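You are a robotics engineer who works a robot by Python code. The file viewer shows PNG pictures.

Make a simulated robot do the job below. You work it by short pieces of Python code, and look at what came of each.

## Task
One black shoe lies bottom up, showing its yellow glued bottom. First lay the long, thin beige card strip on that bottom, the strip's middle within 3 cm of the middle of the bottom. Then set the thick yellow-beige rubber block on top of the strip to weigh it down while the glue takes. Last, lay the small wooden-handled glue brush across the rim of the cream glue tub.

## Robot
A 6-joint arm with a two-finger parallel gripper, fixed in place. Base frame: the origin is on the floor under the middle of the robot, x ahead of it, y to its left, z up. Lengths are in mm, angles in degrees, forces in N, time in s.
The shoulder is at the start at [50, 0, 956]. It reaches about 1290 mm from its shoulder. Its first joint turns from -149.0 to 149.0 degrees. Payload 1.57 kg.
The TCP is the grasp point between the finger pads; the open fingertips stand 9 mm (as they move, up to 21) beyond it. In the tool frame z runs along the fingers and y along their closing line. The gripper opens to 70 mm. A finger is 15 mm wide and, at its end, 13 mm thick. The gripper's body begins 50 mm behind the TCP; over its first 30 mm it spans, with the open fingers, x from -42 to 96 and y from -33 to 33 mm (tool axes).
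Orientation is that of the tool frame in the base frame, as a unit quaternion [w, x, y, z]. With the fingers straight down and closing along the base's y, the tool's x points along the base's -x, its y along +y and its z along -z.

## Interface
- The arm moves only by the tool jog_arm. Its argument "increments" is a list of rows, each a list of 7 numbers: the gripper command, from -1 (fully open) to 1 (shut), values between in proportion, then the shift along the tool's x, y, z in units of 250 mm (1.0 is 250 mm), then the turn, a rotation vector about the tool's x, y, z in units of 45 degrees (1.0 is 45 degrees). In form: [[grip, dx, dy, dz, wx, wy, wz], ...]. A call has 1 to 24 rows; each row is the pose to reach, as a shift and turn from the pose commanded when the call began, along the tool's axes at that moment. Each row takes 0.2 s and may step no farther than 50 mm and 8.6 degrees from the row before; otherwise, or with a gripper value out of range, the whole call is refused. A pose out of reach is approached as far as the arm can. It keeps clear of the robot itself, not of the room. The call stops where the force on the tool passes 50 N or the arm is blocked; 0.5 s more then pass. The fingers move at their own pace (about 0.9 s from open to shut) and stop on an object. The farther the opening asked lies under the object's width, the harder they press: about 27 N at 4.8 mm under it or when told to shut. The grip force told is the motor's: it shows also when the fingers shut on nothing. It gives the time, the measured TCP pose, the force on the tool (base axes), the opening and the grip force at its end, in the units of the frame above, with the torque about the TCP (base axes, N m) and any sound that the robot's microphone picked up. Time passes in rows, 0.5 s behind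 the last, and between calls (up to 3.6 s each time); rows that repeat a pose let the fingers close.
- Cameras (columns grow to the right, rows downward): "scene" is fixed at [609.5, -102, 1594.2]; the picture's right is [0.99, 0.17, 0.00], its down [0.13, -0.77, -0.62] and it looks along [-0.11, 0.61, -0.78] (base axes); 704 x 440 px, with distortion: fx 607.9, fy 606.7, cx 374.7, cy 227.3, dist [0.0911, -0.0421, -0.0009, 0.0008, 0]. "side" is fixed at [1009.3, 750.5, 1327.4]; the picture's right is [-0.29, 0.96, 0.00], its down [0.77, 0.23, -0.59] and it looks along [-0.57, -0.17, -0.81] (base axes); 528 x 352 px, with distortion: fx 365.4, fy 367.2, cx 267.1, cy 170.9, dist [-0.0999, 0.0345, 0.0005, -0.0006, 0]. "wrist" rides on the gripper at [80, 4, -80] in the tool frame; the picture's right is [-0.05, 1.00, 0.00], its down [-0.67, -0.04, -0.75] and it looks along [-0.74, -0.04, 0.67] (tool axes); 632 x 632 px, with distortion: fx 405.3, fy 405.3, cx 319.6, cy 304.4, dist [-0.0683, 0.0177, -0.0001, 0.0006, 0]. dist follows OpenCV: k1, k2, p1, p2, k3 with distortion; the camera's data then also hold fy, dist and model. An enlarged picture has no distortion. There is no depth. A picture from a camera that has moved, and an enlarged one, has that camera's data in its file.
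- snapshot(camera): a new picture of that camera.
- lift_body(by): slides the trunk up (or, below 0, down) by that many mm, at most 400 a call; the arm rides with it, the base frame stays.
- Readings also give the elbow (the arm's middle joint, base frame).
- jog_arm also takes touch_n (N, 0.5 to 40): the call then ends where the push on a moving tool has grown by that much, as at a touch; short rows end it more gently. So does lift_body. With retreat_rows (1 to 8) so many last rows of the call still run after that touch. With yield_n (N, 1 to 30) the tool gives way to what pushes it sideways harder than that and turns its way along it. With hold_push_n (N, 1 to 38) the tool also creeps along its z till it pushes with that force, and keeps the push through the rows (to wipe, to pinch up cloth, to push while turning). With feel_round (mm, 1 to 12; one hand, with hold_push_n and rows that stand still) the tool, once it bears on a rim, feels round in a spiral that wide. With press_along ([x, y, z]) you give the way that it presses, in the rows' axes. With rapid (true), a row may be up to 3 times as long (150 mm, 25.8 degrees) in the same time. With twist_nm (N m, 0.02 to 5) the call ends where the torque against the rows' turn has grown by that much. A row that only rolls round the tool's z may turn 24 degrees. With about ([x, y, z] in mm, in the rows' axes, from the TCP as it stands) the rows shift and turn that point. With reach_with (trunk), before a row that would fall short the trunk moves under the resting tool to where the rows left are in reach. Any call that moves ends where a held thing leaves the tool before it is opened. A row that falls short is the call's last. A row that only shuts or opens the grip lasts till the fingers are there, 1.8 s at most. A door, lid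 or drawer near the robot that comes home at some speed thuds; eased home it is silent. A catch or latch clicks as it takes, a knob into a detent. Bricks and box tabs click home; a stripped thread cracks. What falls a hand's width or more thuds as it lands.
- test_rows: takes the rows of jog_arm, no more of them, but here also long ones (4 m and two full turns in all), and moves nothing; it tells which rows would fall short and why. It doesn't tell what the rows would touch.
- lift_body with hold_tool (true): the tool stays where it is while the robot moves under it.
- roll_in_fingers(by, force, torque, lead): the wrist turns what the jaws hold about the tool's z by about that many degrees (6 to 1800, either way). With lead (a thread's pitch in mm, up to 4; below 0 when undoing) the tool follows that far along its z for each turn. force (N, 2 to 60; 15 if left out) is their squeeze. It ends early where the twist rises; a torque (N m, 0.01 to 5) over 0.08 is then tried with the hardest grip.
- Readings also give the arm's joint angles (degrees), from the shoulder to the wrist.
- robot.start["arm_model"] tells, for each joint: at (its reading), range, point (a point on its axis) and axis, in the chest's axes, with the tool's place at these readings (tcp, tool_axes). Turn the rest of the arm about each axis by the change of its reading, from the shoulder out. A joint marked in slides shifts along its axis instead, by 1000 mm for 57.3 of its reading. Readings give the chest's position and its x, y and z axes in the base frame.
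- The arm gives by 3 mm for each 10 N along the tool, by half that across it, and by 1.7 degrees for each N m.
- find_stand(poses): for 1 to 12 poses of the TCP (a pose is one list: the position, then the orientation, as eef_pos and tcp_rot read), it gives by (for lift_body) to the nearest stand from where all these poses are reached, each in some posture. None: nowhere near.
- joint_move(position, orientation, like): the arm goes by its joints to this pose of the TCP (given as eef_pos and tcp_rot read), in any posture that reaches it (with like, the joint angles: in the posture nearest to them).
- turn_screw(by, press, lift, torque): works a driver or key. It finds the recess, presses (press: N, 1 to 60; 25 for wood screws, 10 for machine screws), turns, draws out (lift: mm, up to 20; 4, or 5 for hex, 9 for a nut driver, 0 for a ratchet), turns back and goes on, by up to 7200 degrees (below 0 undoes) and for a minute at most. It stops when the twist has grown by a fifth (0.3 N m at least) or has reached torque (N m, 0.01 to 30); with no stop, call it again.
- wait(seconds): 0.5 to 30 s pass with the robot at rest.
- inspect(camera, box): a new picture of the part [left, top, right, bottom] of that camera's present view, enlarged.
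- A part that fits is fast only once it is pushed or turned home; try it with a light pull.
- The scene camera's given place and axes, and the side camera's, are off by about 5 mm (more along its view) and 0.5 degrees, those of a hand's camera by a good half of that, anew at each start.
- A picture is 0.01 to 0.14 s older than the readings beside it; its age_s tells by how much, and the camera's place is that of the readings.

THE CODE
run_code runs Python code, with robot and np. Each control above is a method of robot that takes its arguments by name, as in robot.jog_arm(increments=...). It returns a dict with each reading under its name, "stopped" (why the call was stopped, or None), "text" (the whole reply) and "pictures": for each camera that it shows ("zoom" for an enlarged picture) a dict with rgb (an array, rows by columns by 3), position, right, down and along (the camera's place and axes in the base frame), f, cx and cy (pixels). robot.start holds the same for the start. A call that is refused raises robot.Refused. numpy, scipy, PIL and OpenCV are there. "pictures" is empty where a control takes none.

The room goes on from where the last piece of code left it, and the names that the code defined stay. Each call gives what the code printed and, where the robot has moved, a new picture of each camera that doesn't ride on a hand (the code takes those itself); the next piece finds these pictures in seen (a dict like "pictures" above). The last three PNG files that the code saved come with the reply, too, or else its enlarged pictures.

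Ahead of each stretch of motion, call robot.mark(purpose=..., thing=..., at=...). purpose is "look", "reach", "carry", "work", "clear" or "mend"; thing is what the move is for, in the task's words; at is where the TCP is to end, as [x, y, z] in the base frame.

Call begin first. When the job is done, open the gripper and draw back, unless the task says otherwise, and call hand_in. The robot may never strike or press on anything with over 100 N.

Request:
begin()

```text
The code runs in /workdir/runs/start0.
clock: 0.0
eef_pos: [187.1, 631.0, 769.6]
tcp_rot: [0.0, 0.0, 1.0, 0.001]
contact_force: [0.4, 0.0, 0.4]
wrist_torque: [0.01, -0.02, -0.01]
opening: 69.6
gripper_force: 0.0
joint angles: [-77.8, 0.0, 4.7, 4.7, 0.0, -90.0, 77.8]
elbow: [165.4, 532.1, 953.6]
trunk travel left (down, up): [-451.0, 519.0]
chest position: [-0.7, -0.7, 955.8]
chest axes: [[1.0, 0.0, 0.0], [0.0, 1.0, -0.0001], [0.0, 0.0001, 1.0]]
at 0 s; pictures: scene, side
```

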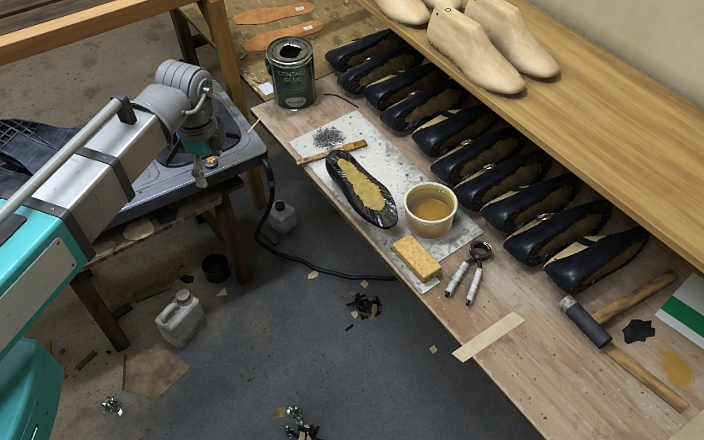

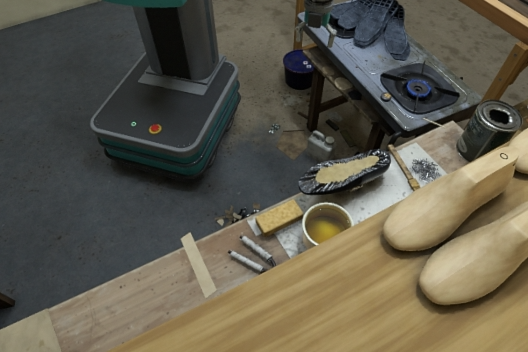

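```python
print(robot.start.keys())
print(robot.start['text'])
print(robot.start['arm_model'])
for k,v in robot.start['pictures'].items():
    print(k,{a:b for a,b in v.items() if a!='rgb'})
r=robot.inspect(camera='scene',box=[280,100,500,300])
print({a:b for a,b in r['pictures']['zoom'].items() if a!='rgb'}, r['pictures']['zoom']['rgb'].shape)
r=robot.inspect(camera='side',box=[240,120,460,280])
r=robot.snapshot(camera='wrist')
from PIL import Image
Image.fromarray(r['pictures']['wrist']['rgb']).save('w.png')
print({a:b for a,b in r['pictures']['wrist'].items() if a!='rgb'})
```

```text
dict_keys(['stopped', 'text', 'clock', 'eef_pos', 'tcp_rot', 'contact_force', 'wrist_torque', 'opening', 'gripper_force', 'joint angles', 'elbow', 'trunk travel left (down, up)', 'chest position', 'chest axes', 'pictures', 'arm_model'])
clock: 0.0
eef_pos: [187.1, 631.0, 769.6]
tcp_rot: [0.0, 0.0, 1.0, 0.001]
contact_force: [0.4, 0.0, 0.4]
wrist_torque: [0.01, -0.02, -0.01]
opening: 69.6
gripper_force: 0.0
joint angles: [-77.8, 0.0, 4.7, 4.7, 0.0, -90.0, 77.8]
elbow: [165.4, 532.1, 953.6]
trunk travel left (down, up): [-451.0, 519.0]
chest position: [-0.7, -0.7, 955.8]
chest axes: [[1.0, 0.0, 0.0], [0.0, 1.0, -0.0001], [0.0, 0.0001, 1.0]]
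{'at': [-77.8, 0.0, 4.74, 4.74, -0.03, -89.97, 77.81], 'range': [[-147.0, 147.0], [0.0, 0.0], [0.0, 18.0], [0.0, 18.0], [-164.0, 164.0], [-115.0, 115.0], [-172.0, 172.0]], 'point': [[50.0, -0.1, -109.8], [50.0, -0.1, 0.2], [143.6, 432.7, 0.2], [165.3, 533.1, 0.2], [165.3, 533.1, 0.2], [186.4, 630.9, 0.2], [186.5, 630.9, -64.8]], 'axis': [[0.0, 0.0001, -1.0], [0.0, 0.0, 0.0], [0.2113, 0.9774, 0.0001], [0.2113, 0.9774, 0.0001], [0.2113, 0.9774, 0.0001], [0.9774, -0.2113, 0.0004], [0.0005, 0.0004, -1.0]], 'slides': [False, False, True, True, False, False, False], 'tcp': [186.5, 630.9, -185.9], 'tool_axes': [[-1.0, 0.0002, -0.0005], [0.0002, 1.0, 0.0004], [0.0005, 0.0004, -1.0]]}
scene {'position': array([ 609.5, -102. , 1594.2]), 'right': array([0.9854, 0.17  , 0.    ]), 'down': array([ 0.1333, -0.7725, -0.6209]), 'along': array([-0.1056,  0.6118, -0.7839]), 'f': 607.9, 'cx': 374.7, 'cy': 227.3, 'fy': 606.7, 'dist': array([ 0.0911, -0.0421, -0.0009,  0.0008,  0.    ]), 'model': 'radial', 'age_s': 0.022}
wrist {'position': array([104.6, 635.8, 850.3]), 'right': array([0.054 , 0.9986, 0.001 ]), 'down': array([ 0.6654, -0.0367,  0.7456]), 'along': array([ 0.7445, -0.0396, -0.6664]), 'f': 405.3, 'cx': 319.6, 'cy': 304.4, 'fy': 405.3, 'dist': array([-0.0683,  0.0177, -0.0001,  0.0006,  0.    ]), 'model': 'radial', 'age_s': 0.022}
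side {'position': array([1009.3,  750.5, 1327.4]), 'right': array([-0.287 ,  0.9579,  0.    ]), 'down': array([ 0.7718,  0.2312, -0.5923]), 'along': array([-0.5674, -0.17  , -0.8057]), 'f': 365.4, 'cx': 267.1, 'cy': 170.9, 'fy': 367.2, 'dist': array([-0.0999,  0.0345,  0.0005, -0.0006,  0.    ]), 'model': 'radial', 'age_s': 0.04}
{'position': array([ 609.5, -102. , 1594.2]), 'right': array([0.9854, 0.17  , 0.    ]), 'down': array([ 0.1333, -0.7725, -0.6209]), 'along': array([-0.1056,  0.6118, -0.7839]), 'f': 1343.8, 'cx': 318.5, 'cy': 280.6, 'age_s': 0.022} (442, 704, 3)
{'position': array([104.6, 635.8, 850.3]), 'right': array([0.054 , 0.9986, 0.001 ]), 'down': array([ 0.6654, -0.0367,  0.7456]), 'along': array([ 0.7445, -0.0396, -0.6664]), 'f': 405.3, 'cx': 319.6, 'cy': 304.4, 'fy': 405.3, 'dist': array([-0.0683,  0.0177, -0.0001,  0.0006,  0.    ]), 'model': 'radial', 'age_s': 0.022}
at 0 s; pictures: w.png
```

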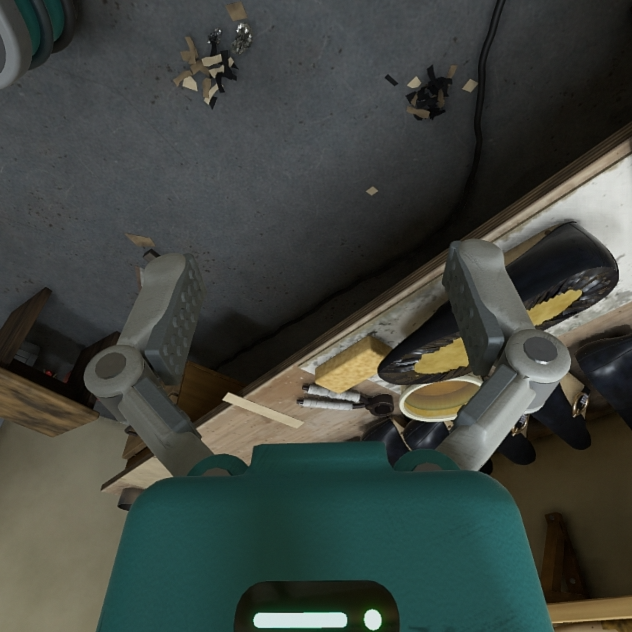

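```python
import cv2
def zoom(cam,box,name=None):
    r=robot.inspect(camera=cam,box=box)
    p=r['pictures']['zoom']
    if name: Image.fromarray(p['rgb']).save(name)
    return p
zs1=zoom('scene',[280,110,500,300],'a.png')
zd1=zoom('side',[240,130,450,270],'b.png')
zw1=zoom('wrist',[200,200,632,480],'c.png')
for p in (zs1,zd1,zw1): print({a:b for a,b in p.items() if a!='rgb'},p['rgb'].shape)
```

```text
{'position': array([ 609.5, -102. , 1594.2]), 'right': array([0.9854, 0.17  , 0.    ]), 'down': array([ 0.1333, -0.7725, -0.6209]), 'along': array([-0.1056,  0.6118, -0.7839]), 'f': 1414.1, 'cx': 316.8, 'cy': 272.2, 'age_s': 0.022} (442, 704, 3)
{'position': array([1009.3,  750.5, 1327.4]), 'right': array([-0.287 ,  0.9579,  0.    ]), 'down': array([ 0.7718,  0.2312, -0.5923]), 'along': array([-0.5674, -0.17  , -0.8057]), 'f': 893.0, 'cx': 66.5, 'cy': 103.8, 'age_s': 0.04} (354, 528, 3)
{'position': array([104.6, 635.8, 850.3]), 'right': array([0.054 , 0.9986, 0.001 ]), 'down': array([ 0.6654, -0.0367,  0.7456]), 'along': array([ 0.7445, -0.0396, -0.6664]), 'f': 570.8, 'cx': 171.7, 'cy': 262.9, 'age_s': 0.022} (632, 632, 3)
at 0 s; pictures: a.png, b.png, c.png
```

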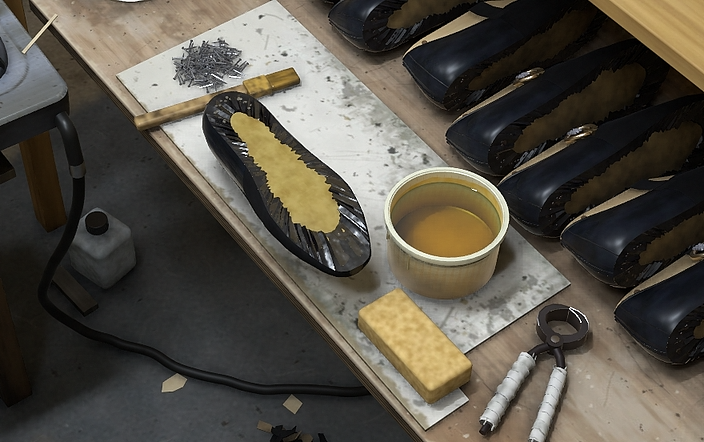

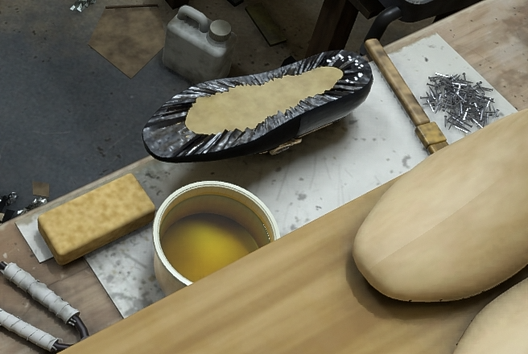

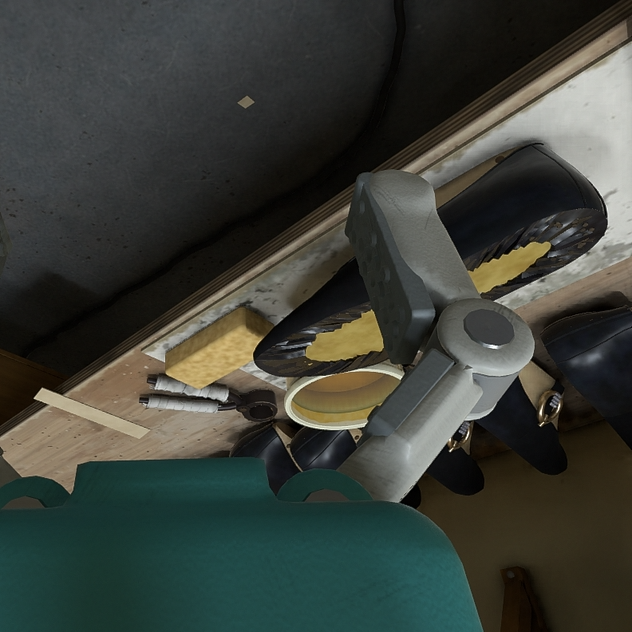

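```python
zs2=zoom('scene',[430,295,550,375],'a.png')
zd2=zoom('side',[150,225,260,305],'b.png')
zw2=zoom('wrist',[210,360,320,460],'c.png')
for p in (zs2,zd2,zw2): print({a:b for a,b in p.items() if a!='rgb'},p['rgb'].shape)
```

```text
{'position': array([ 609.5, -102. , 1594.2]), 'right': array([0.9854, 0.17  , 0.    ]), 'down': array([ 0.1333, -0.7725, -0.6209]), 'along': array([-0.1056,  0.6118, -0.7839]), 'f': 3357.5, 'cx': -279.6, 'cy': -371.7, 'age_s': 0.022} (442, 704, 3)
{'position': array([1009.3,  750.5, 1327.4]), 'right': array([-0.287 ,  0.9579,  0.    ]), 'down': array([ 0.7718,  0.2312, -0.5923]), 'along': array([-0.5674, -0.17  , -0.8057]), 'f': 1569.5, 'cx': 536.3, 'cy': -231.9, 'age_s': 0.04} (354, 528, 3)
{'position': array([104.6, 635.8, 850.3]), 'right': array([0.054 , 0.9986, 0.001 ]), 'down': array([ 0.6654, -0.0367,  0.7456]), 'along': array([ 0.7445, -0.0396, -0.6664]), 'f': 2292.8, 'cx': 629.9, 'cy': -288.3, 'age_s': 0.022} (632, 632, 3)
at 0 s; pictures: a.png, b.png, c.png
```

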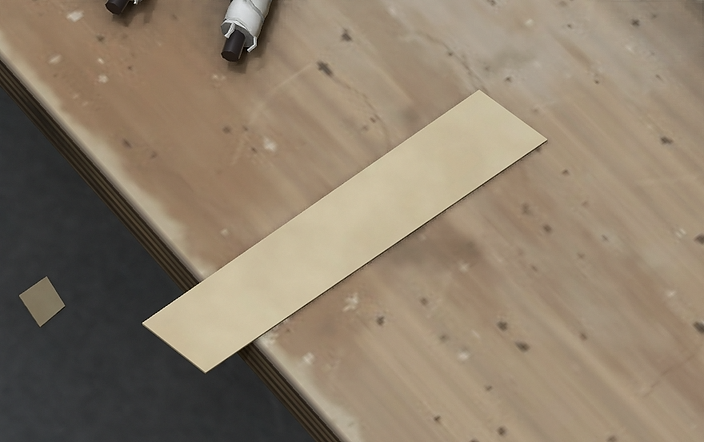

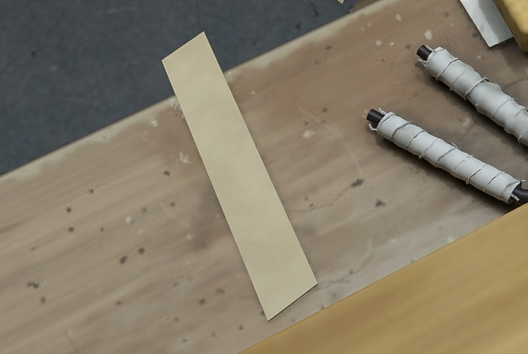

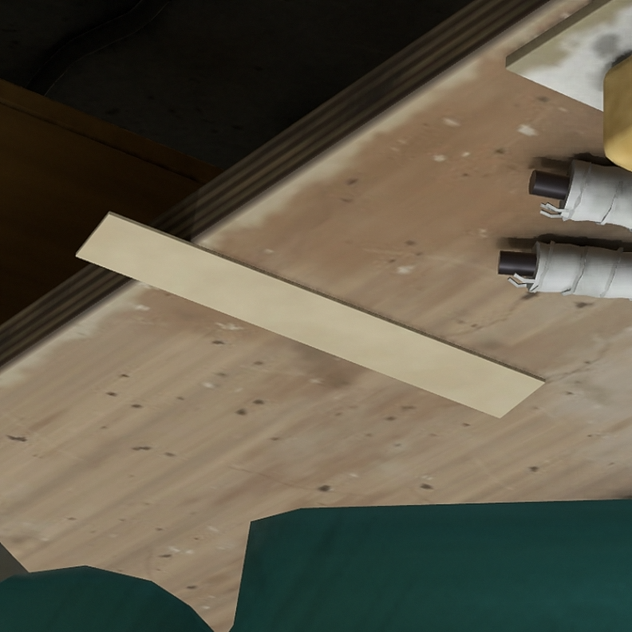

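```python
def ray(p,u,v):
    if 'dist' in p:
        K=np.array([[p['f'],0,p['cx']],[0,p.get('fy',p['f']),p['cy']],[0,0,1]])
        x,y=cv2.undistortPoints(np.array([[[u,v]]],float),K,np.array(p['dist']))[0,0]
    else:
        x=(u-p['cx'])/p['f']; y=(v-p['cy'])/p['f']
    d=x*np.array(p['right'])+y*np.array(p['down'])+np.array(p['along'])
    return np.array(p['position'],float),d/np.linalg.norm(d)
def tri(*obs):
    A=np.zeros((3,3));b=np.zeros(3);rs=[ray(*o) for o in obs]
    for o,d in rs:
        M=np.eye(3)-np.outer(d,d);A+=M;b+=M@o
    X=np.linalg.solve(A,b)
    return X,[round(float(np.linalg.norm(np.cross(X-o,d))),1) for o,d in rs]
def onz(p,u,v,z):
    o,d=ray(p,u,v);return o+d*(z-o[2])/d[2]
def proj(p,X):
    X=np.atleast_2d(X)-np.array(p['position'])
    c=np.stack([X@np.array(p['right']),X@np.array(p['down']),X@np.array(p['along'])],1)
    K=np.array([[p['f'],0,p['cx']],[0,p.get('fy',p['f']),p['cy']],[0,0,1]])
    return cv2.projectPoints(c,np.zeros(3),np.zeros(3),K,np.array(p.get('dist',np.zeros(5))))[0][:,0]
np.set_printoptions(precision=1,suppress=True)
cs=[((142,323),(204,31),(109,212)),((206,373),(162,60),(75,257)),((547,140),(268,320),(501,418)),((479,90),(317,283),(545,381))]
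for a,b,c in cs:
    print(tri((zs2,*a),(zd2,*b),(zw2,*c)),tri((zs2,*a),(zd2,*b)),tri((zs2,*a),(zw2,*c)),tri((zd2,*b),(zw2,*c)))
```

```text
(array([669.4, 455.3, 523. ]), [6.3, 4.7, 4.2]) (array([667.4, 453.6, 518.2]), [4.7, 4.7]) (array([665.2, 456.6, 525.4]), [4.2, 4.2]) (array([674.5, 455.7, 523.6]), [1.9, 1.9])
(array([693. , 440.1, 523.6]), [6.4, 4.6, 4.3]) (array([691.1, 438.3, 518.5]), [4.6, 4.6]) (array([688.8, 441.3, 526. ]), [4.4, 4.4]) (array([698.1, 440.7, 524.5]), [1.7, 1.7])
(array([808.1, 552.8, 523. ]), [6.7, 5.9, 4.1]) (array([807.1, 551.4, 518.4]), [5.7, 5.7]) (array([802.4, 553.9, 525.7]), [3.7, 3.7]) (array([813.7, 553.1, 523.7]), [2.6, 2.6])
(array([783.1, 569.5, 522.6]), [6.7, 6.0, 3.8]) (array([782.1, 568.4, 518. ]), [5.8, 5.8]) (array([777.3, 570.4, 525.7]), [3.4, 3.4]) (array([788.9, 569.6, 523. ]), [2.5, 2.5])
at 0 s; pictures: none, as the robot has not moved
```

```python
zs3=zoom('scene',[290,135,430,235],'a.png')
zd3=zoom('side',[290,135,430,210],'b.png')
zw3=zoom('wrist',[370,200,632,420],'c.png')
for p in (zs3,zd3,zw3): print({a:b for a,b in p.items() if a!='rgb'},p['rgb'].shape)
```

```text
{'position': array([ 609.5, -102. , 1594.2]), 'right': array([1. , 0.2, 0. ]), 'down': array([ 0.1, -0.8, -0.6]), 'along': array([-0.1,  0.6, -0.8]), 'f': 2685.4, 'cx': 416.5, 'cy': 407.3, 'age_s': 0.022} (442, 704, 3)
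{'position': array([1009.3,  750.5, 1327.4]), 'right': array([-0.3,  1. ,  0. ]), 'down': array([ 0.8,  0.2, -0.6]), 'along': array([-0.6, -0.2, -0.8]), 'f': 1344.8, 'cx': -84.4, 'cy': 171.1, 'age_s': 0.04} (354, 528, 3)
{'position': array([104.6, 635.8, 850.3]), 'right': array([0.1, 1. , 0. ]), 'down': array([ 0.7, -0. ,  0.7]), 'along': array([ 0.7, -0. , -0.7]), 'f': 932.8, 'cx': -116.2, 'cy': 302.3, 'age_s': 0.022} (632, 632, 3)
at 0 s; pictures: a.png, b.png, c.png
```

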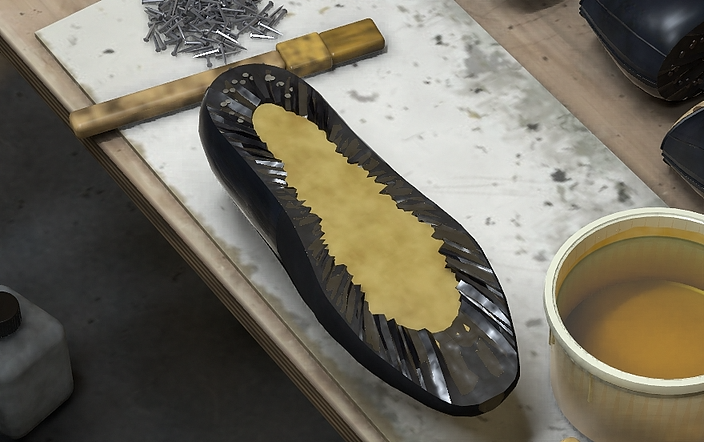

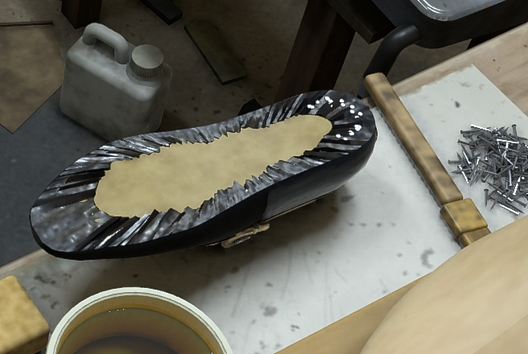

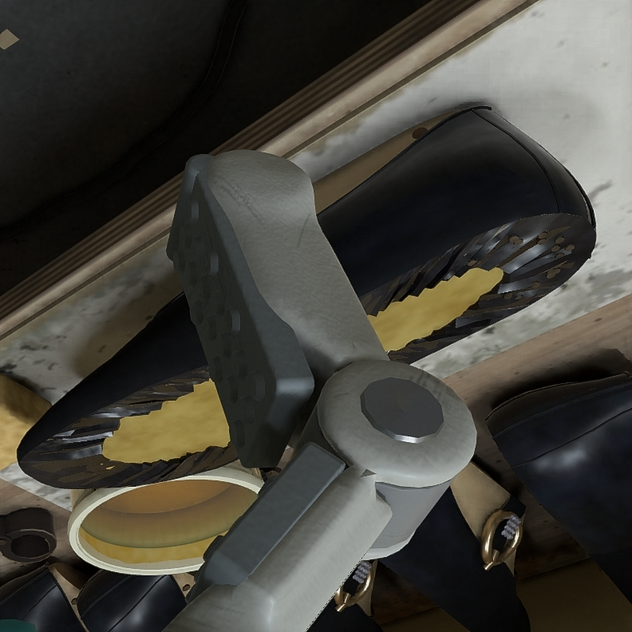

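```python
zs4=zoom('scene',[370,175,510,310],'a.png')
zd4=zoom('side',[225,190,365,280],'b.png')
zw4=zoom('wrist',[290,320,420,430],'c.png')
for p in (zs4,zd4,zw4): print({a:b for a,b in p.items() if a!='rgb'},p['rgb'].shape)
```

```text
{'position': array([ 609.5, -102. , 1594.2]), 'right': array([1. , 0.2, 0. ]), 'down': array([ 0.1, -0.8, -0.6]), 'along': array([-0.1,  0.6, -0.8]), 'f': 1986.3, 'cx': 139.6, 'cy': 171.0, 'age_s': 0.022} (442, 704, 3)
{'position': array([1009.3,  750.5, 1327.4]), 'right': array([-0.3,  1. ,  0. ]), 'down': array([ 0.8,  0.2, -0.6]), 'along': array([-0.6, -0.2, -0.8]), 'f': 1359.0, 'cx': 158.0, 'cy': -63.4, 'age_s': 0.04} (354, 528, 3)
{'position': array([104.6, 635.8, 850.3]), 'right': array([0.1, 1. , 0. ]), 'down': array([ 0.7, -0. ,  0.7]), 'along': array([ 0.7, -0. , -0.7]), 'f': 1951.7, 'cx': 143.7, 'cy': -27.2, 'age_s': 0.022} (632, 632, 3)
at 0 s; pictures: a.png, b.png, c.png
```

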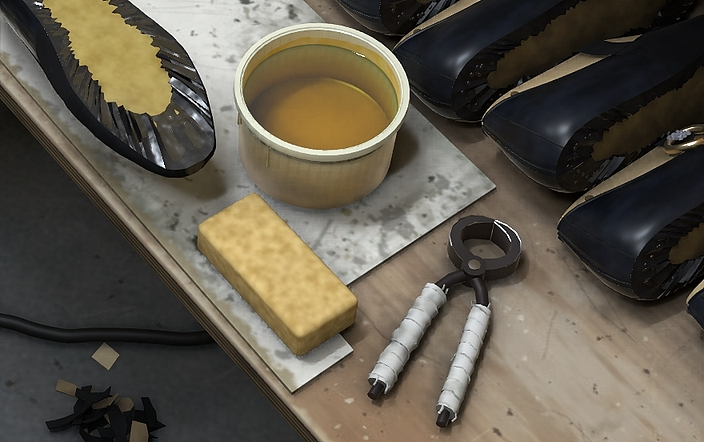

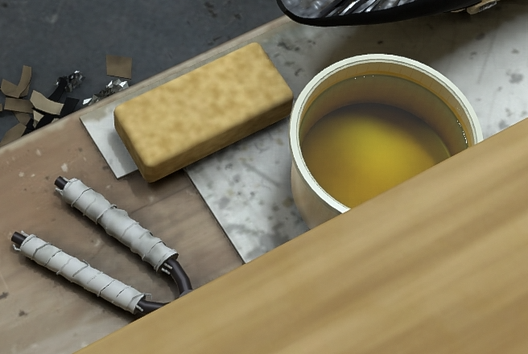

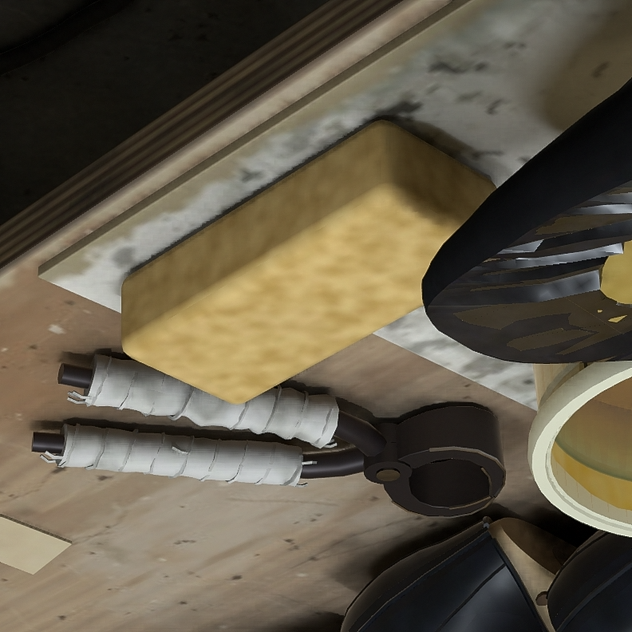

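```python
zs5=zoom('scene',[280,105,390,175],'a.png')
zd5=zoom('side',[375,132,465,197],'b.png')
zs6=zoom('scene',[380,228,500,312],'c.png')
for p in (zs5,zd5,zs6): print({a:b for a,b in p.items() if a!='rgb'},p['rgb'].shape)
```

```text
{'position': array([ 609.5, -102. , 1594.2]), 'right': array([1. , 0.2, 0. ]), 'down': array([ 0.1, -0.8, -0.6]), 'along': array([-0.1,  0.6, -0.8]), 'f': 3847.0, 'cx': 602.5, 'cy': 772.3, 'age_s': 0.022} (442, 704, 3)
{'position': array([1009.3,  750.5, 1327.4]), 'right': array([-0.3,  1. ,  0. ]), 'down': array([ 0.8,  0.2, -0.6]), 'along': array([-0.6, -0.2, -0.8]), 'f': 1941.2, 'cx': -567.1, 'cy': 212.1, 'age_s': 0.04} (354, 528, 3)
{'position': array([ 609.5, -102. , 1594.2]), 'right': array([1. , 0.2, 0. ]), 'down': array([ 0.1, -0.8, -0.6]), 'along': array([-0.1,  0.6, -0.8]), 'f': 3194.3, 'cx': 10.4, 'cy': -3.6, 'age_s': 0.022} (442, 704, 3)
at 0 s; pictures: a.png, b.png, c.png
```

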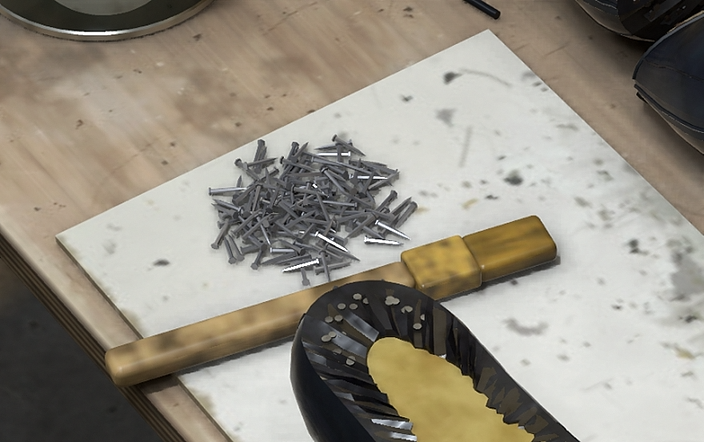

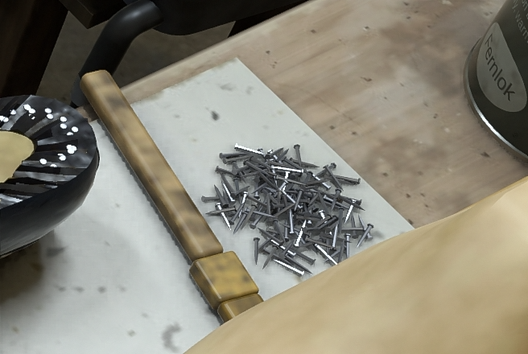

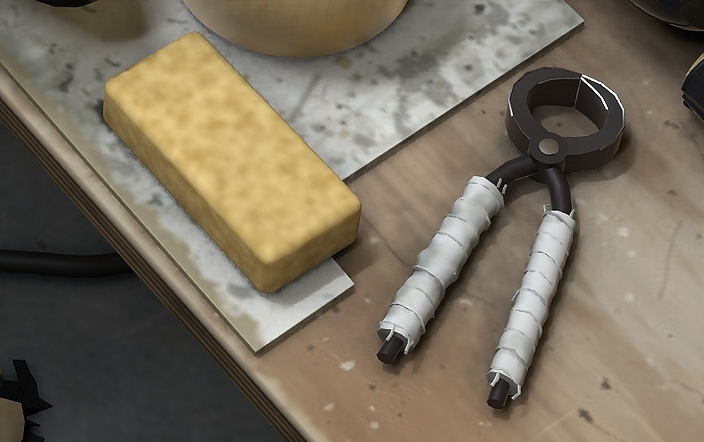

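```python
zs7=zoom('scene',[310,140,400,200],'a.png')
zd7=zoom('side',[330,140,405,190],'b.png')
zw7=zoom('wrist',[520,235,630,345],'c.png')
print(tri((zs2,42,301),(zd4,119,67),(zw1,246,102)))
print(tri((zs6,254,352),(zd4,80,118),(zw4,39,274)))
print(robot.test_rows(increments=[[-1,0,0,0.9,0,0,0]])['text'])
```

```text
(array([520.2, 608.8, 316.7]), [118.3, 89.0, 110.0])
(array([596.9, 575.3, 524.6]), [7.2, 5.5, 4.4])
would fall short: row 1 (row 1: the arm can't take that pose from this posture; short by 224.0 mm and 0.0 degrees; no clear posture reaches the last pose from here; with reach_with the robot looks for a place from which the rows are in reach)
at 0 s; pictures: scene, side, a.png, b.png, c.png
```

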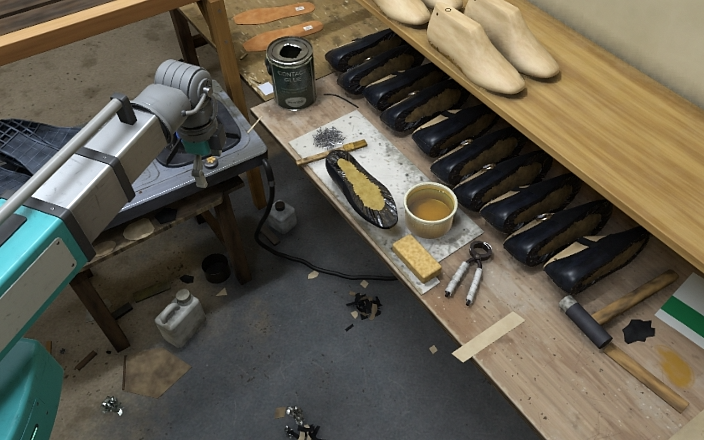

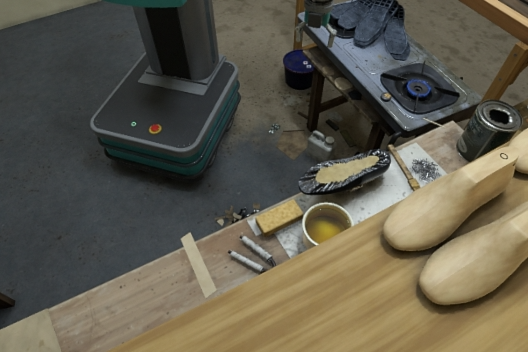

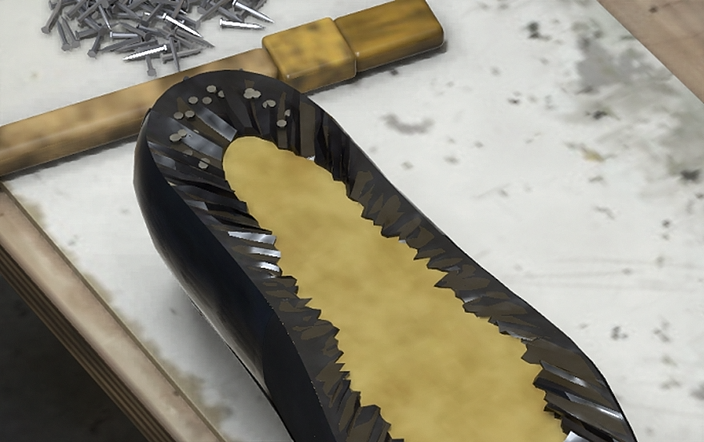

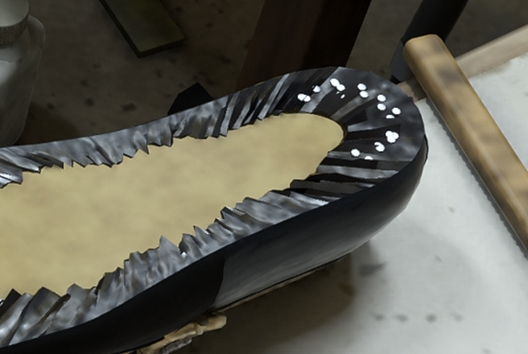

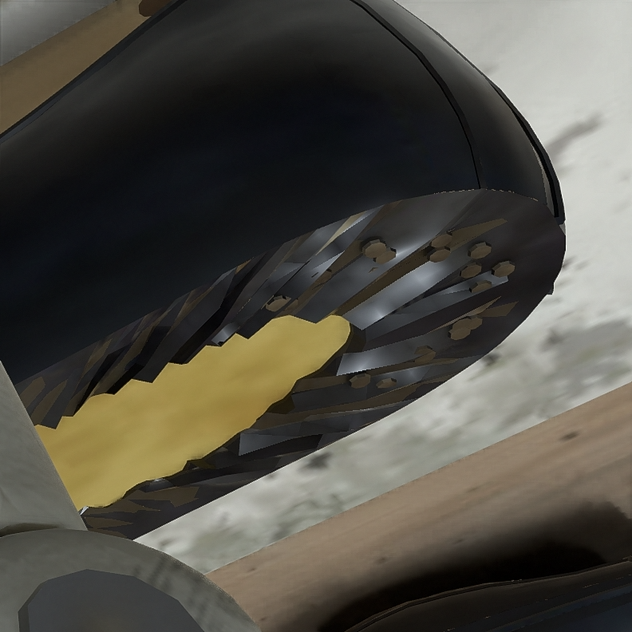

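```python
for dz in (5,10,20,30,40,60,100,-10,-20,-40,-60,-100):
    print(dz,robot.test_rows(increments=[[-1,0,0,dz/250,0,0,0]])['text'])
print(robot.test_rows(increments=[[-1,-1.0,0,0,0,0,0]])['text'])
print(robot.test_rows(increments=[[-1,0,0,i*10/250,0,0,0] for i in range(1,20)])['text'])
print(robot.find_stand(poses=[[680,450,540,0,0,1,0]]))
print(robot.find_stand(poses=[[680,450,540,0,0,1,0],[680,450,580,0,0,1,0]]))
print([m for m in dir(robot) if not m.startswith('_')])
```

```text
5 would fall short: row 1 (row 1: the arm can't take that pose from this posture; short by 5.0 mm and 0.0 degrees; no clear posture reaches the last pose from here; with reach_with the robot looks for a place from which the rows are in reach)
10 would fall short: row 1 (row 1: the arm can't take that pose from this posture; short by 10.0 mm and 0.0 degrees; no clear posture reaches the last pose from here; with reach_with the robot looks for a place from which the rows are in reach)
20 would fall short: row 1 (row 1: the arm can't take that pose from this posture; short by 20.0 mm and 0.0 degrees; no clear posture reaches the last pose from here; with reach_with the robot looks for a place from which the rows are in reach)
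30 would fall short: row 1 (row 1: the arm can't take that pose from this posture; short by 30.0 mm and 0.0 degrees; no clear posture reaches the last pose from here; with reach_with the robot looks for a place from which the rows are in reach)
40 would fall short: row 1 (row 1: the arm can't take that pose from this posture; short by 39.0 mm and 0.0 degrees; no clear posture reaches the last pose from here; with reach_with the robot looks for a place from which the rows are in reach)
60 would fall short: row 1 (row 1: the arm can't take that pose from this posture; short by 60.0 mm and 0.0 degrees; no clear posture reaches the last pose from here; with reach_with the robot looks for a place from which the rows are in reach)
100 would fall short: row 1 (row 1: the arm can't take that pose from this posture; short by 99.0 mm and 0.0 degrees; the last pose is in reach with the trunk moved by -100.0 mm; with reach_with the robot looks for a place from which the rows are in reach)
-10 would fall short: row 1 (row 1: the arm can't take that pose from this posture; short by 10.0 mm and 0.0 degrees; no clear posture reaches the last pose from here; with reach_with the robot looks for a place from which the rows are in reach)
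-20 would fall short: row 1 (row 1: the arm can't take that pose from this posture; short by 20.0 mm and 0.0 degrees; no clear posture reaches the last pose from here; with reach_with the robot looks for a place from which the rows are in reach)
-40 would fall short: row 1 (row 1: the arm can't take that pose from this posture; short by 41.0 mm and 0.0 degrees; no clear posture reaches the last pose from here; with reach_with the robot looks for a place from which the rows are in reach)
-60 would fall short: row 1 (row 1: the arm can't take that pose from this posture; short by 60.0 mm and 0.0 degrees; no clear posture reaches the last pose from here; with reach_with the robot looks for a place from which the rows are in reach)
-100 would fall short: row 1 (row 1: the arm can't take that pose from this posture; short by 101.0 mm and 0.0 degrees; the last pose is in reach with the trunk moved by 100.0 mm; with reach_with the robot looks for a place from which the rows are in reach)
every row is in reach
would fall short: row 1, 2, 3, 4, 5, 6, 7, 8, 9, 10, 11, 12, 13, 14, 15, 16, 17, 18, 19 (row 1: the arm can't take that pose from this posture; short by 10.0 mm and 0.0 degrees; no clear posture reaches the last pose from here; with reach_with the robot looks for a place from which the rows are in reach)
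{'stopped': None, 'text': 'by: None', 'by': None, 'pictures': {}}
{'stopped': None, 'text': 'by: None', 'by': None, 'pictures': {}}
['Refused', 'start']
at 0 s; pictures: scene, side
```

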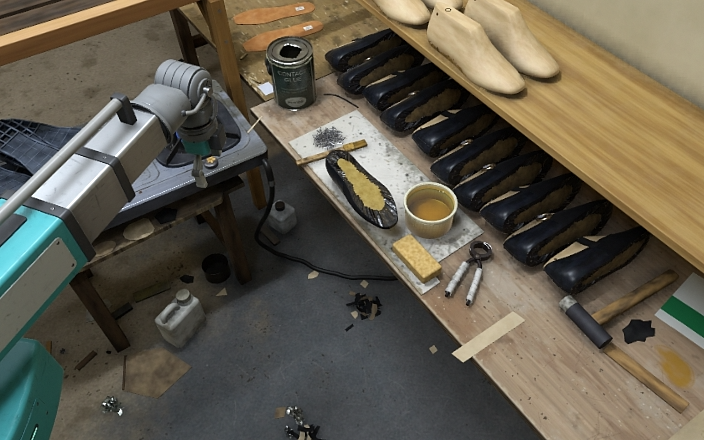

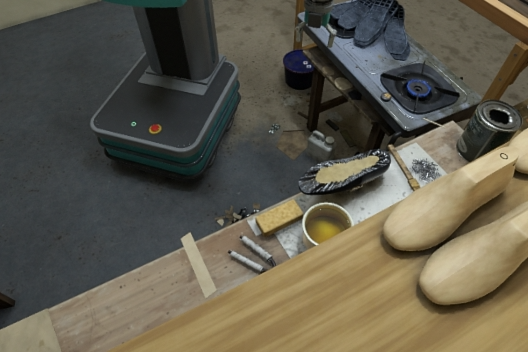

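```python
S=robot.start['pictures']['scene'];D=robot.start['pictures']['side'];W=robot.start['pictures']['wrist']
print(onz(zw1,246,102,0),onz(zs4,105,356,0))
print(onz(zs2,42,301,0),onz(W,140,241,0),onz(W,470,86,0),onz(zs1,173,383,0))
from scipy.optimize import least_squares
from scipy.spatial.transform import Rotation as Rot
def camname(p):
    if np.allclose(p['position'],S['position']): return 0
    if np.allclose(p['position'],D['position']): return 1
    return 2
def corr(p,x):
    i=camname(p); t=x[6*i:6*i+3]; w=x[6*i+3:6*i+6]
    R=np.stack([p['right'],p['down'],p['along']],1)
    R2=R@Rot.from_rotvec(np.radians(w)).as_matrix()
    q={k:v for k,v in p.items()}
    q['position']=np.array(p['position'])+R@t; q['right'],q['down'],q['along']=R2.T
    return q
OBS=[[(zs2,*a),(zd2,*b),(zw2,*c)] for a,b,c in cs]
OBS+=[[(zs6,254,352),(zd4,80,118),(zw4,39,274)],[(zs6,354,283),(zd4,117,177)],[(zs5,56,236),(zd5,238,57)],[(zs6,548,147),(zw4,388,475)]]
for a,b,c in [((178,115),(361,87),(441,240)),((194,100),(381,98),(481,250)),((211,89),(396,110),(503,268)),((251,94),(392,136),(467,326)),((282,123),(355,152),(359,381)),((203,163),(303,97),(277,304)),((179,137),(337,85),(377,250))]:
    OBS.append([(zs7,*a),(zd7,*b),(zw7,*c)])
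FLOOR=[[(zw1,246,102),(zs4,105,356)],[(W,470,86),(zs1,173,383)]]
def fit(OBS,FLOOR,x0=None):
    sig=np.array([3,3,5,.3,.3,.3]*2+[1.7,1.7,2.5,.18,.18,.18])
    def res(x):
        r=list(x/sig)
        for ob in OBS+FLOOR:
            o2=[(corr(p,x),u,v) for p,u,v in ob]
            X,_=tri(*o2)
            for o in o2:
                c,d=ray(*o); r+=list(np.cross(X-c,d)/(np.linalg.norm(X-c)*0.0006))
            if any(ob is f for f in FLOOR): r.append((X[2]-1)/1.5)
        return np.array(r)
    s=least_squares(res,np.zeros(18) if x0 is None else x0)
    return s
s=fit(OBS,FLOOR);CX=s.x
np.set_printoptions(precision=2,suppress=True)
print(CX.reshape(3,6),s.cost)
np.set_printoptions(precision=1,suppress=True)
def T(*ob): return tri(*[(corr(p,CX),u,v) for p,u,v in ob])
def Z(p,u,v,z): return onz(corr(p,CX),u,v,z)
def P(p,X): return proj(corr(p,CX),X)
for ob in OBS+FLOOR: print(T(*ob))
```

```text
[651.7 733.5   0. ] [400.5 914.8   0. ]
[636.7 728.7   0. ] [770.  112.6   0. ] [417.3 920.5   0. ] [235.4 920.5   0. ]
[[ 26.13  39.51 -84.38  -1.49   1.39   3.18]
 [  5.47  38.2  -49.26  -5.07   0.32   1.45]
 [  7.54 -56.14  39.98   4.35   0.1   -1.  ]] 7205.257045972893
(array([739.7, 439.9, 345.8]), [2.9, 2.7, 1.9])
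(array([766.7, 421.2, 345.4]), [3.1, 1.9, 1.9])
(array([907.7, 551.1, 332.2]), [1.5, 4.7, 5.3])
(array([878.6, 571.8, 333.2]), [1.6, 3.4, 3.6])
(array([660.7, 583.8, 348.4]), [2.3, 5.6, 5.4])
(array([702. , 630.2, 343.3]), [1.0, 1.0])
(array([ 233.4, 1067.6,  340.5]), [3.8, 3.8])
(array([791.9, 709.7, 353.6]), [0.1, 0.1])
(array([388.3, 935.1, 443.8]), [0.9, 0.6, 0.6])
(array([392. , 944.3, 443.2]), [1.7, 1.1, 1.1])
(array([397. , 950.9, 443.1]), [2.1, 1.4, 1.2])
(array([411.9, 950. , 443.8]), [2.6, 1.8, 1.2])
(array([425.8, 934.5, 445.5]), [2.3, 2.3, 0.4])
(array([402.2, 909.6, 446.2]), [0.2, 1.5, 1.6])
(array([390.4, 924.3, 443.8]), [0.8, 0.9, 0.3])
(array([480.2, 733.8,  98.6]), [19.4, 19.4])
(array([313.8, 888.3, -52.2]), [26.7, 26.7])
at 0 s; pictures: none, as the robot has not moved
```

```python
FLOOR=[[(zw1,246,102),(zs2,42,301)],[(W,470,86),(zs4,105,356)]]
s=fit(OBS,FLOOR);CX=s.x
np.set_printoptions(precision=2,suppress=True)
print(CX.reshape(3,6),s.cost)
np.set_printoptions(precision=1,suppress=True)
for ob in OBS+FLOOR: print(T(*ob))
zs8=zoom('scene',[160,110,260,200],'a.png')
zd8=zoom('side',[275,0,365,60],'b.png')
zw8=zoom('wrist',[60,200,580,500],'c.png')
```

```text
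[[ 2.42  1.37 -0.94  0.06  0.45  0.14]
 [ 3.25 -0.79  1.68 -0.05 -0.21 -0.15]
 [-0.65 -0.03 -0.52 -0.01 -0.18  0.12]] 9.529052214094198
(array([674.2, 454.4, 523.1]), [0.2, 0.1, 0.1])
(array([697.8, 439.1, 523.7]), [0.2, 0.4, 0.2])
(array([813.3, 551.8, 523.4]), [0.2, 0.3, 0.3])
(array([788.4, 568.6, 523.1]), [0.3, 0.3, 0.3])
(array([602.4, 574.8, 524.9]), [0.5, 0.5, 0.2])
(array([637.6, 612.1, 526.8]), [0.2, 0.2])
(array([218.3, 968.8, 524.7]), [0.9, 0.9])
(array([708.6, 682.4, 539.9]), [0.1, 0.1])
(array([356.5, 862.7, 604.3]), [0.2, 0.3, 0.1])
(array([359.6, 870.5, 603.9]), [0.1, 0.2, 0.2])
(array([363.9, 876.1, 603.9]), [0.1, 0.1, 0.1])
(array([376.8, 876. , 604.3]), [0.2, 0.1, 0.2])
(array([389. , 863.8, 605.2]), [0.2, 0.1, 0.1])
(array([368.7, 842.3, 605.4]), [0.3, 0.2, 0.3])
(array([358.4, 853.9, 604.1]), [0.1, 0.1, 0.0])
(array([651.9, 730.5,   0.3]), [0.2, 0.2])
(array([417.3, 917.5,   1.7]), [0.2, 0.2])
at 0 s; pictures: a.png, b.png, c.png
```

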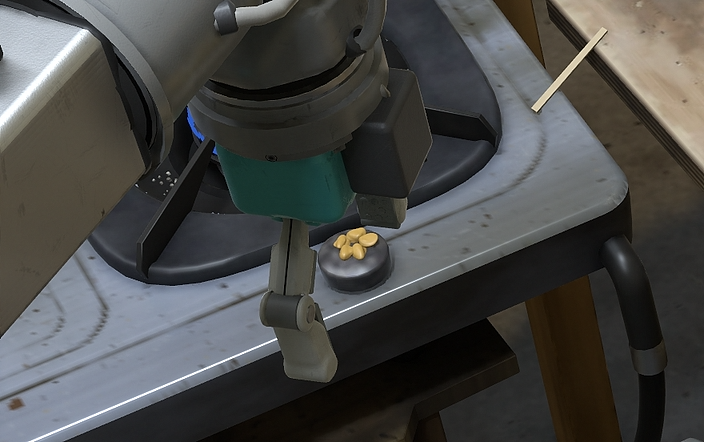

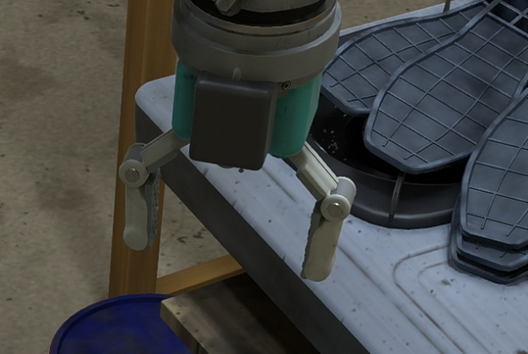

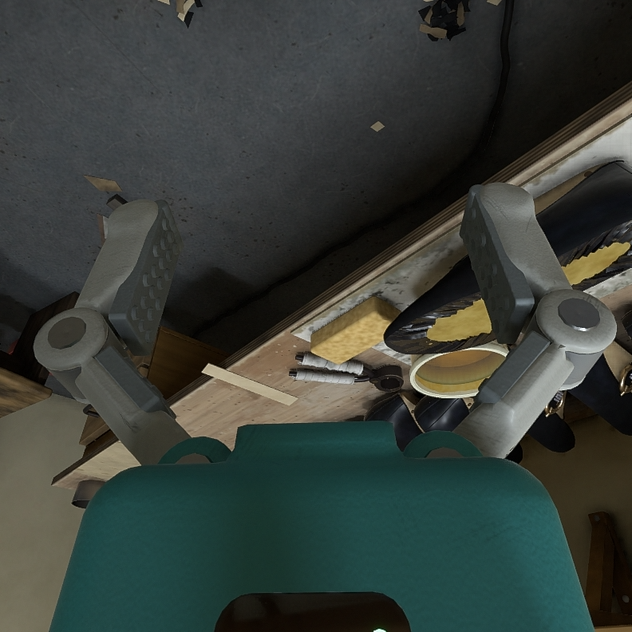

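```python
def ortho(p,z,x0,x1,y0,y1,sc=3,grid=20):
    xs=np.arange(x0,x1,1/sc);ys=np.arange(y1,y0,-1/sc)
    X,Y=np.meshgrid(xs,ys)
    q=corr(p,CX)
    Pts=np.stack([X.ravel(),Y.ravel(),np.full(X.size,z)],1)-q['position']
    c=np.stack([Pts@q['right'],Pts@q['down'],Pts@q['along']],1)
    x=c[:,0]/c[:,2];y=c[:,1]/c[:,2]
    if 'dist' in q:
        k1,k2,p1,p2,k3=q['dist'];r2=x*x+y*y;k=1+k1*r2+k2*r2*r2
        x,y=x*k+2*p1*x*y+p2*(r2+2*x*x),y*k+p1*(r2+2*y*y)+2*p2*x*y
    u=(x*q['f']+q['cx']).reshape(X.shape);v=(y*q.get('fy',q['f'])+q['cy']).reshape(X.shape)
    im=cv2.remap(np.ascontiguousarray(p['rgb']),u.astype(np.float32),v.astype(np.float32),cv2.INTER_CUBIC)
    if grid:
        ov=im.copy()
        for gx in range(int(np.ceil(x0/grid)*grid),int(x1),grid):
            cv2.line(ov,(int((gx-x0)*sc),0),(int((gx-x0)*sc),im.shape[0]),(0,255,255),1)
        for gy in range(int(np.ceil(y0/grid)*grid),int(y1),grid):
            cv2.line(ov,(0,int((y1-gy)*sc)),(im.shape[1],int((y1-gy)*sc)),(0,255,255),1)
        im=cv2.addWeighted(ov,.25,im,.75,0)
        for gx in range(int(np.ceil(x0/grid)*grid),int(x1),grid):
            cv2.putText(im,str(gx),(int((gx-x0)*sc)+2,12),0,.38,(255,60,60),1)
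        for gy in range(int(np.ceil(y0/grid)*grid),int(y1),grid):
            cv2.putText(im,str(gy),(2,int((y1-gy)*sc)-2),0,.38,(255,60,60),1)
    return im
Image.fromarray(np.hstack([ortho(zs3,604,330,570,660,900),ortho(zd3,604,330,570,660,900)])).save('a.png')
Image.fromarray(np.hstack([ortho(zs4,555,520,660,560,710,5),ortho(zd4,555,520,660,560,710,5)])).save('b.png')
Image.fromarray(np.hstack([ortho(zs2,523,640,830,410,590,4),ortho(zd2,523,640,830,410,590,4)])).save('c.png')
# tub rim circle
rs=[(235,85),(251,48),(280,30),(320,23),(365,35),(398,60),(410,92),(400,125),(370,151),(325,162),(280,152),(247,123)]
rd=[(290,135),(298,98),(325,69),(375,54),(420,63),(460,90),(480,125),(300,175),(325,200)]
def rr(x):
    return [np.linalg.norm(Z(p,u,v,x[2])[:2]-x[:2])-x[3] for p,l in ((zs4,rs),(zd4,rd)) for u,v in l]
t=least_squares(rr,[600,720,590,55]);print('tub',t.x,t.fun)
# shelf edge
def plane(p,a,b):
    o,d1=ray(corr(p,CX),*a);_,d2=ray(corr(p,CX),*b);n=np.cross(d1,d2);return n,n@o
n,c=plane(zd4,(77,353),(527,119))
for uv in ((590,0),(703,90)):
    o,d=ray(corr(zs1,CX),*uv);print('shelf',o+d*(c-n@o)/(n@d))
for uv in ((360,0),(703,270),(372,0),(703,258)):
    o,d=ray(corr(S,CX),*uv);print('shelf',o+d*(c-n@o)/(n@d))
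print('toe',T((zs3,497,402),(zd3,31,222),(zw3,18,462)))
print('block',T((zs6,104,80),(zd4,258,41),(zw4,386,186)),T((zs6,264,266),(zd4,113,108),(zw4,123,350)),T((zs6,362,204),(zd4,145,168),(zw4,243,404)))
print('brush',T((zs5,110,361),(zd5,93,72)),T((zs5,402,254),(zd5,233,251)),T((zs5,421,289),(zd5,195,262)),T((zs5,461,235),(zd5,259,289)),T((zs5,481,268),(zd5,221,302)))
print('can',T((S,290,50),(D,501,117)))
print('stove',T((S,266,150),(D,411,135)),T((S,211,161),(D,385,96)))
```

```text
tub [595.  771.7 590.3  59.2] [-1.5 -0.1  0.5  1.6  0.3  0.5 -0.2 -0.9  0.3  2.2  1.9 -1.  -0.7 -0.2
 -0.   0.2 -0.3 -0.2 -0.8  0.2 -1.9]
shelf [691.1 826.2 818.5]
shelf [783.  734.5 818.3]
shelf [ 375.6 1143.1  824.1]
shelf [1016.9  503.2  821.6]
shelf [ 407.  1120.   841.2]
shelf [1012.7  514.4  836.4]
toe (array([519. , 682.1, 598.7]), [6.9, 4.4, 5.4])
block (array([526.5, 675.7, 551.7]), [1.1, 0.3, 1.3]) (array([602.5, 599.1, 551.3]), [1.5, 0.7, 1.5]) (array([637.3, 633.2, 551.6]), [0.9, 2.0, 1.7])
brush (array([260.8, 893.3, 535.6]), [0.3, 0.3]) (array([359. , 971.3, 534.7]), [0.4, 0.4]) (array([370.1, 954.1, 533.6]), [0.1, 0.1]) (array([380.2, 984.3, 536.2]), [0.5, 0.5]) (array([391.6, 967.8, 535. ]), [0.2, 0.2])
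can (array([ 193.6, 1150.9,  663.8]), [0.8, 0.8])
stove (array([159.7, 961.9, 492.9]), [0.9, 0.9]) (array([ 58.9, 859.5, 537.4]), [0.9, 0.9])
at 0 s; pictures: a.png, b.png, c.png
```

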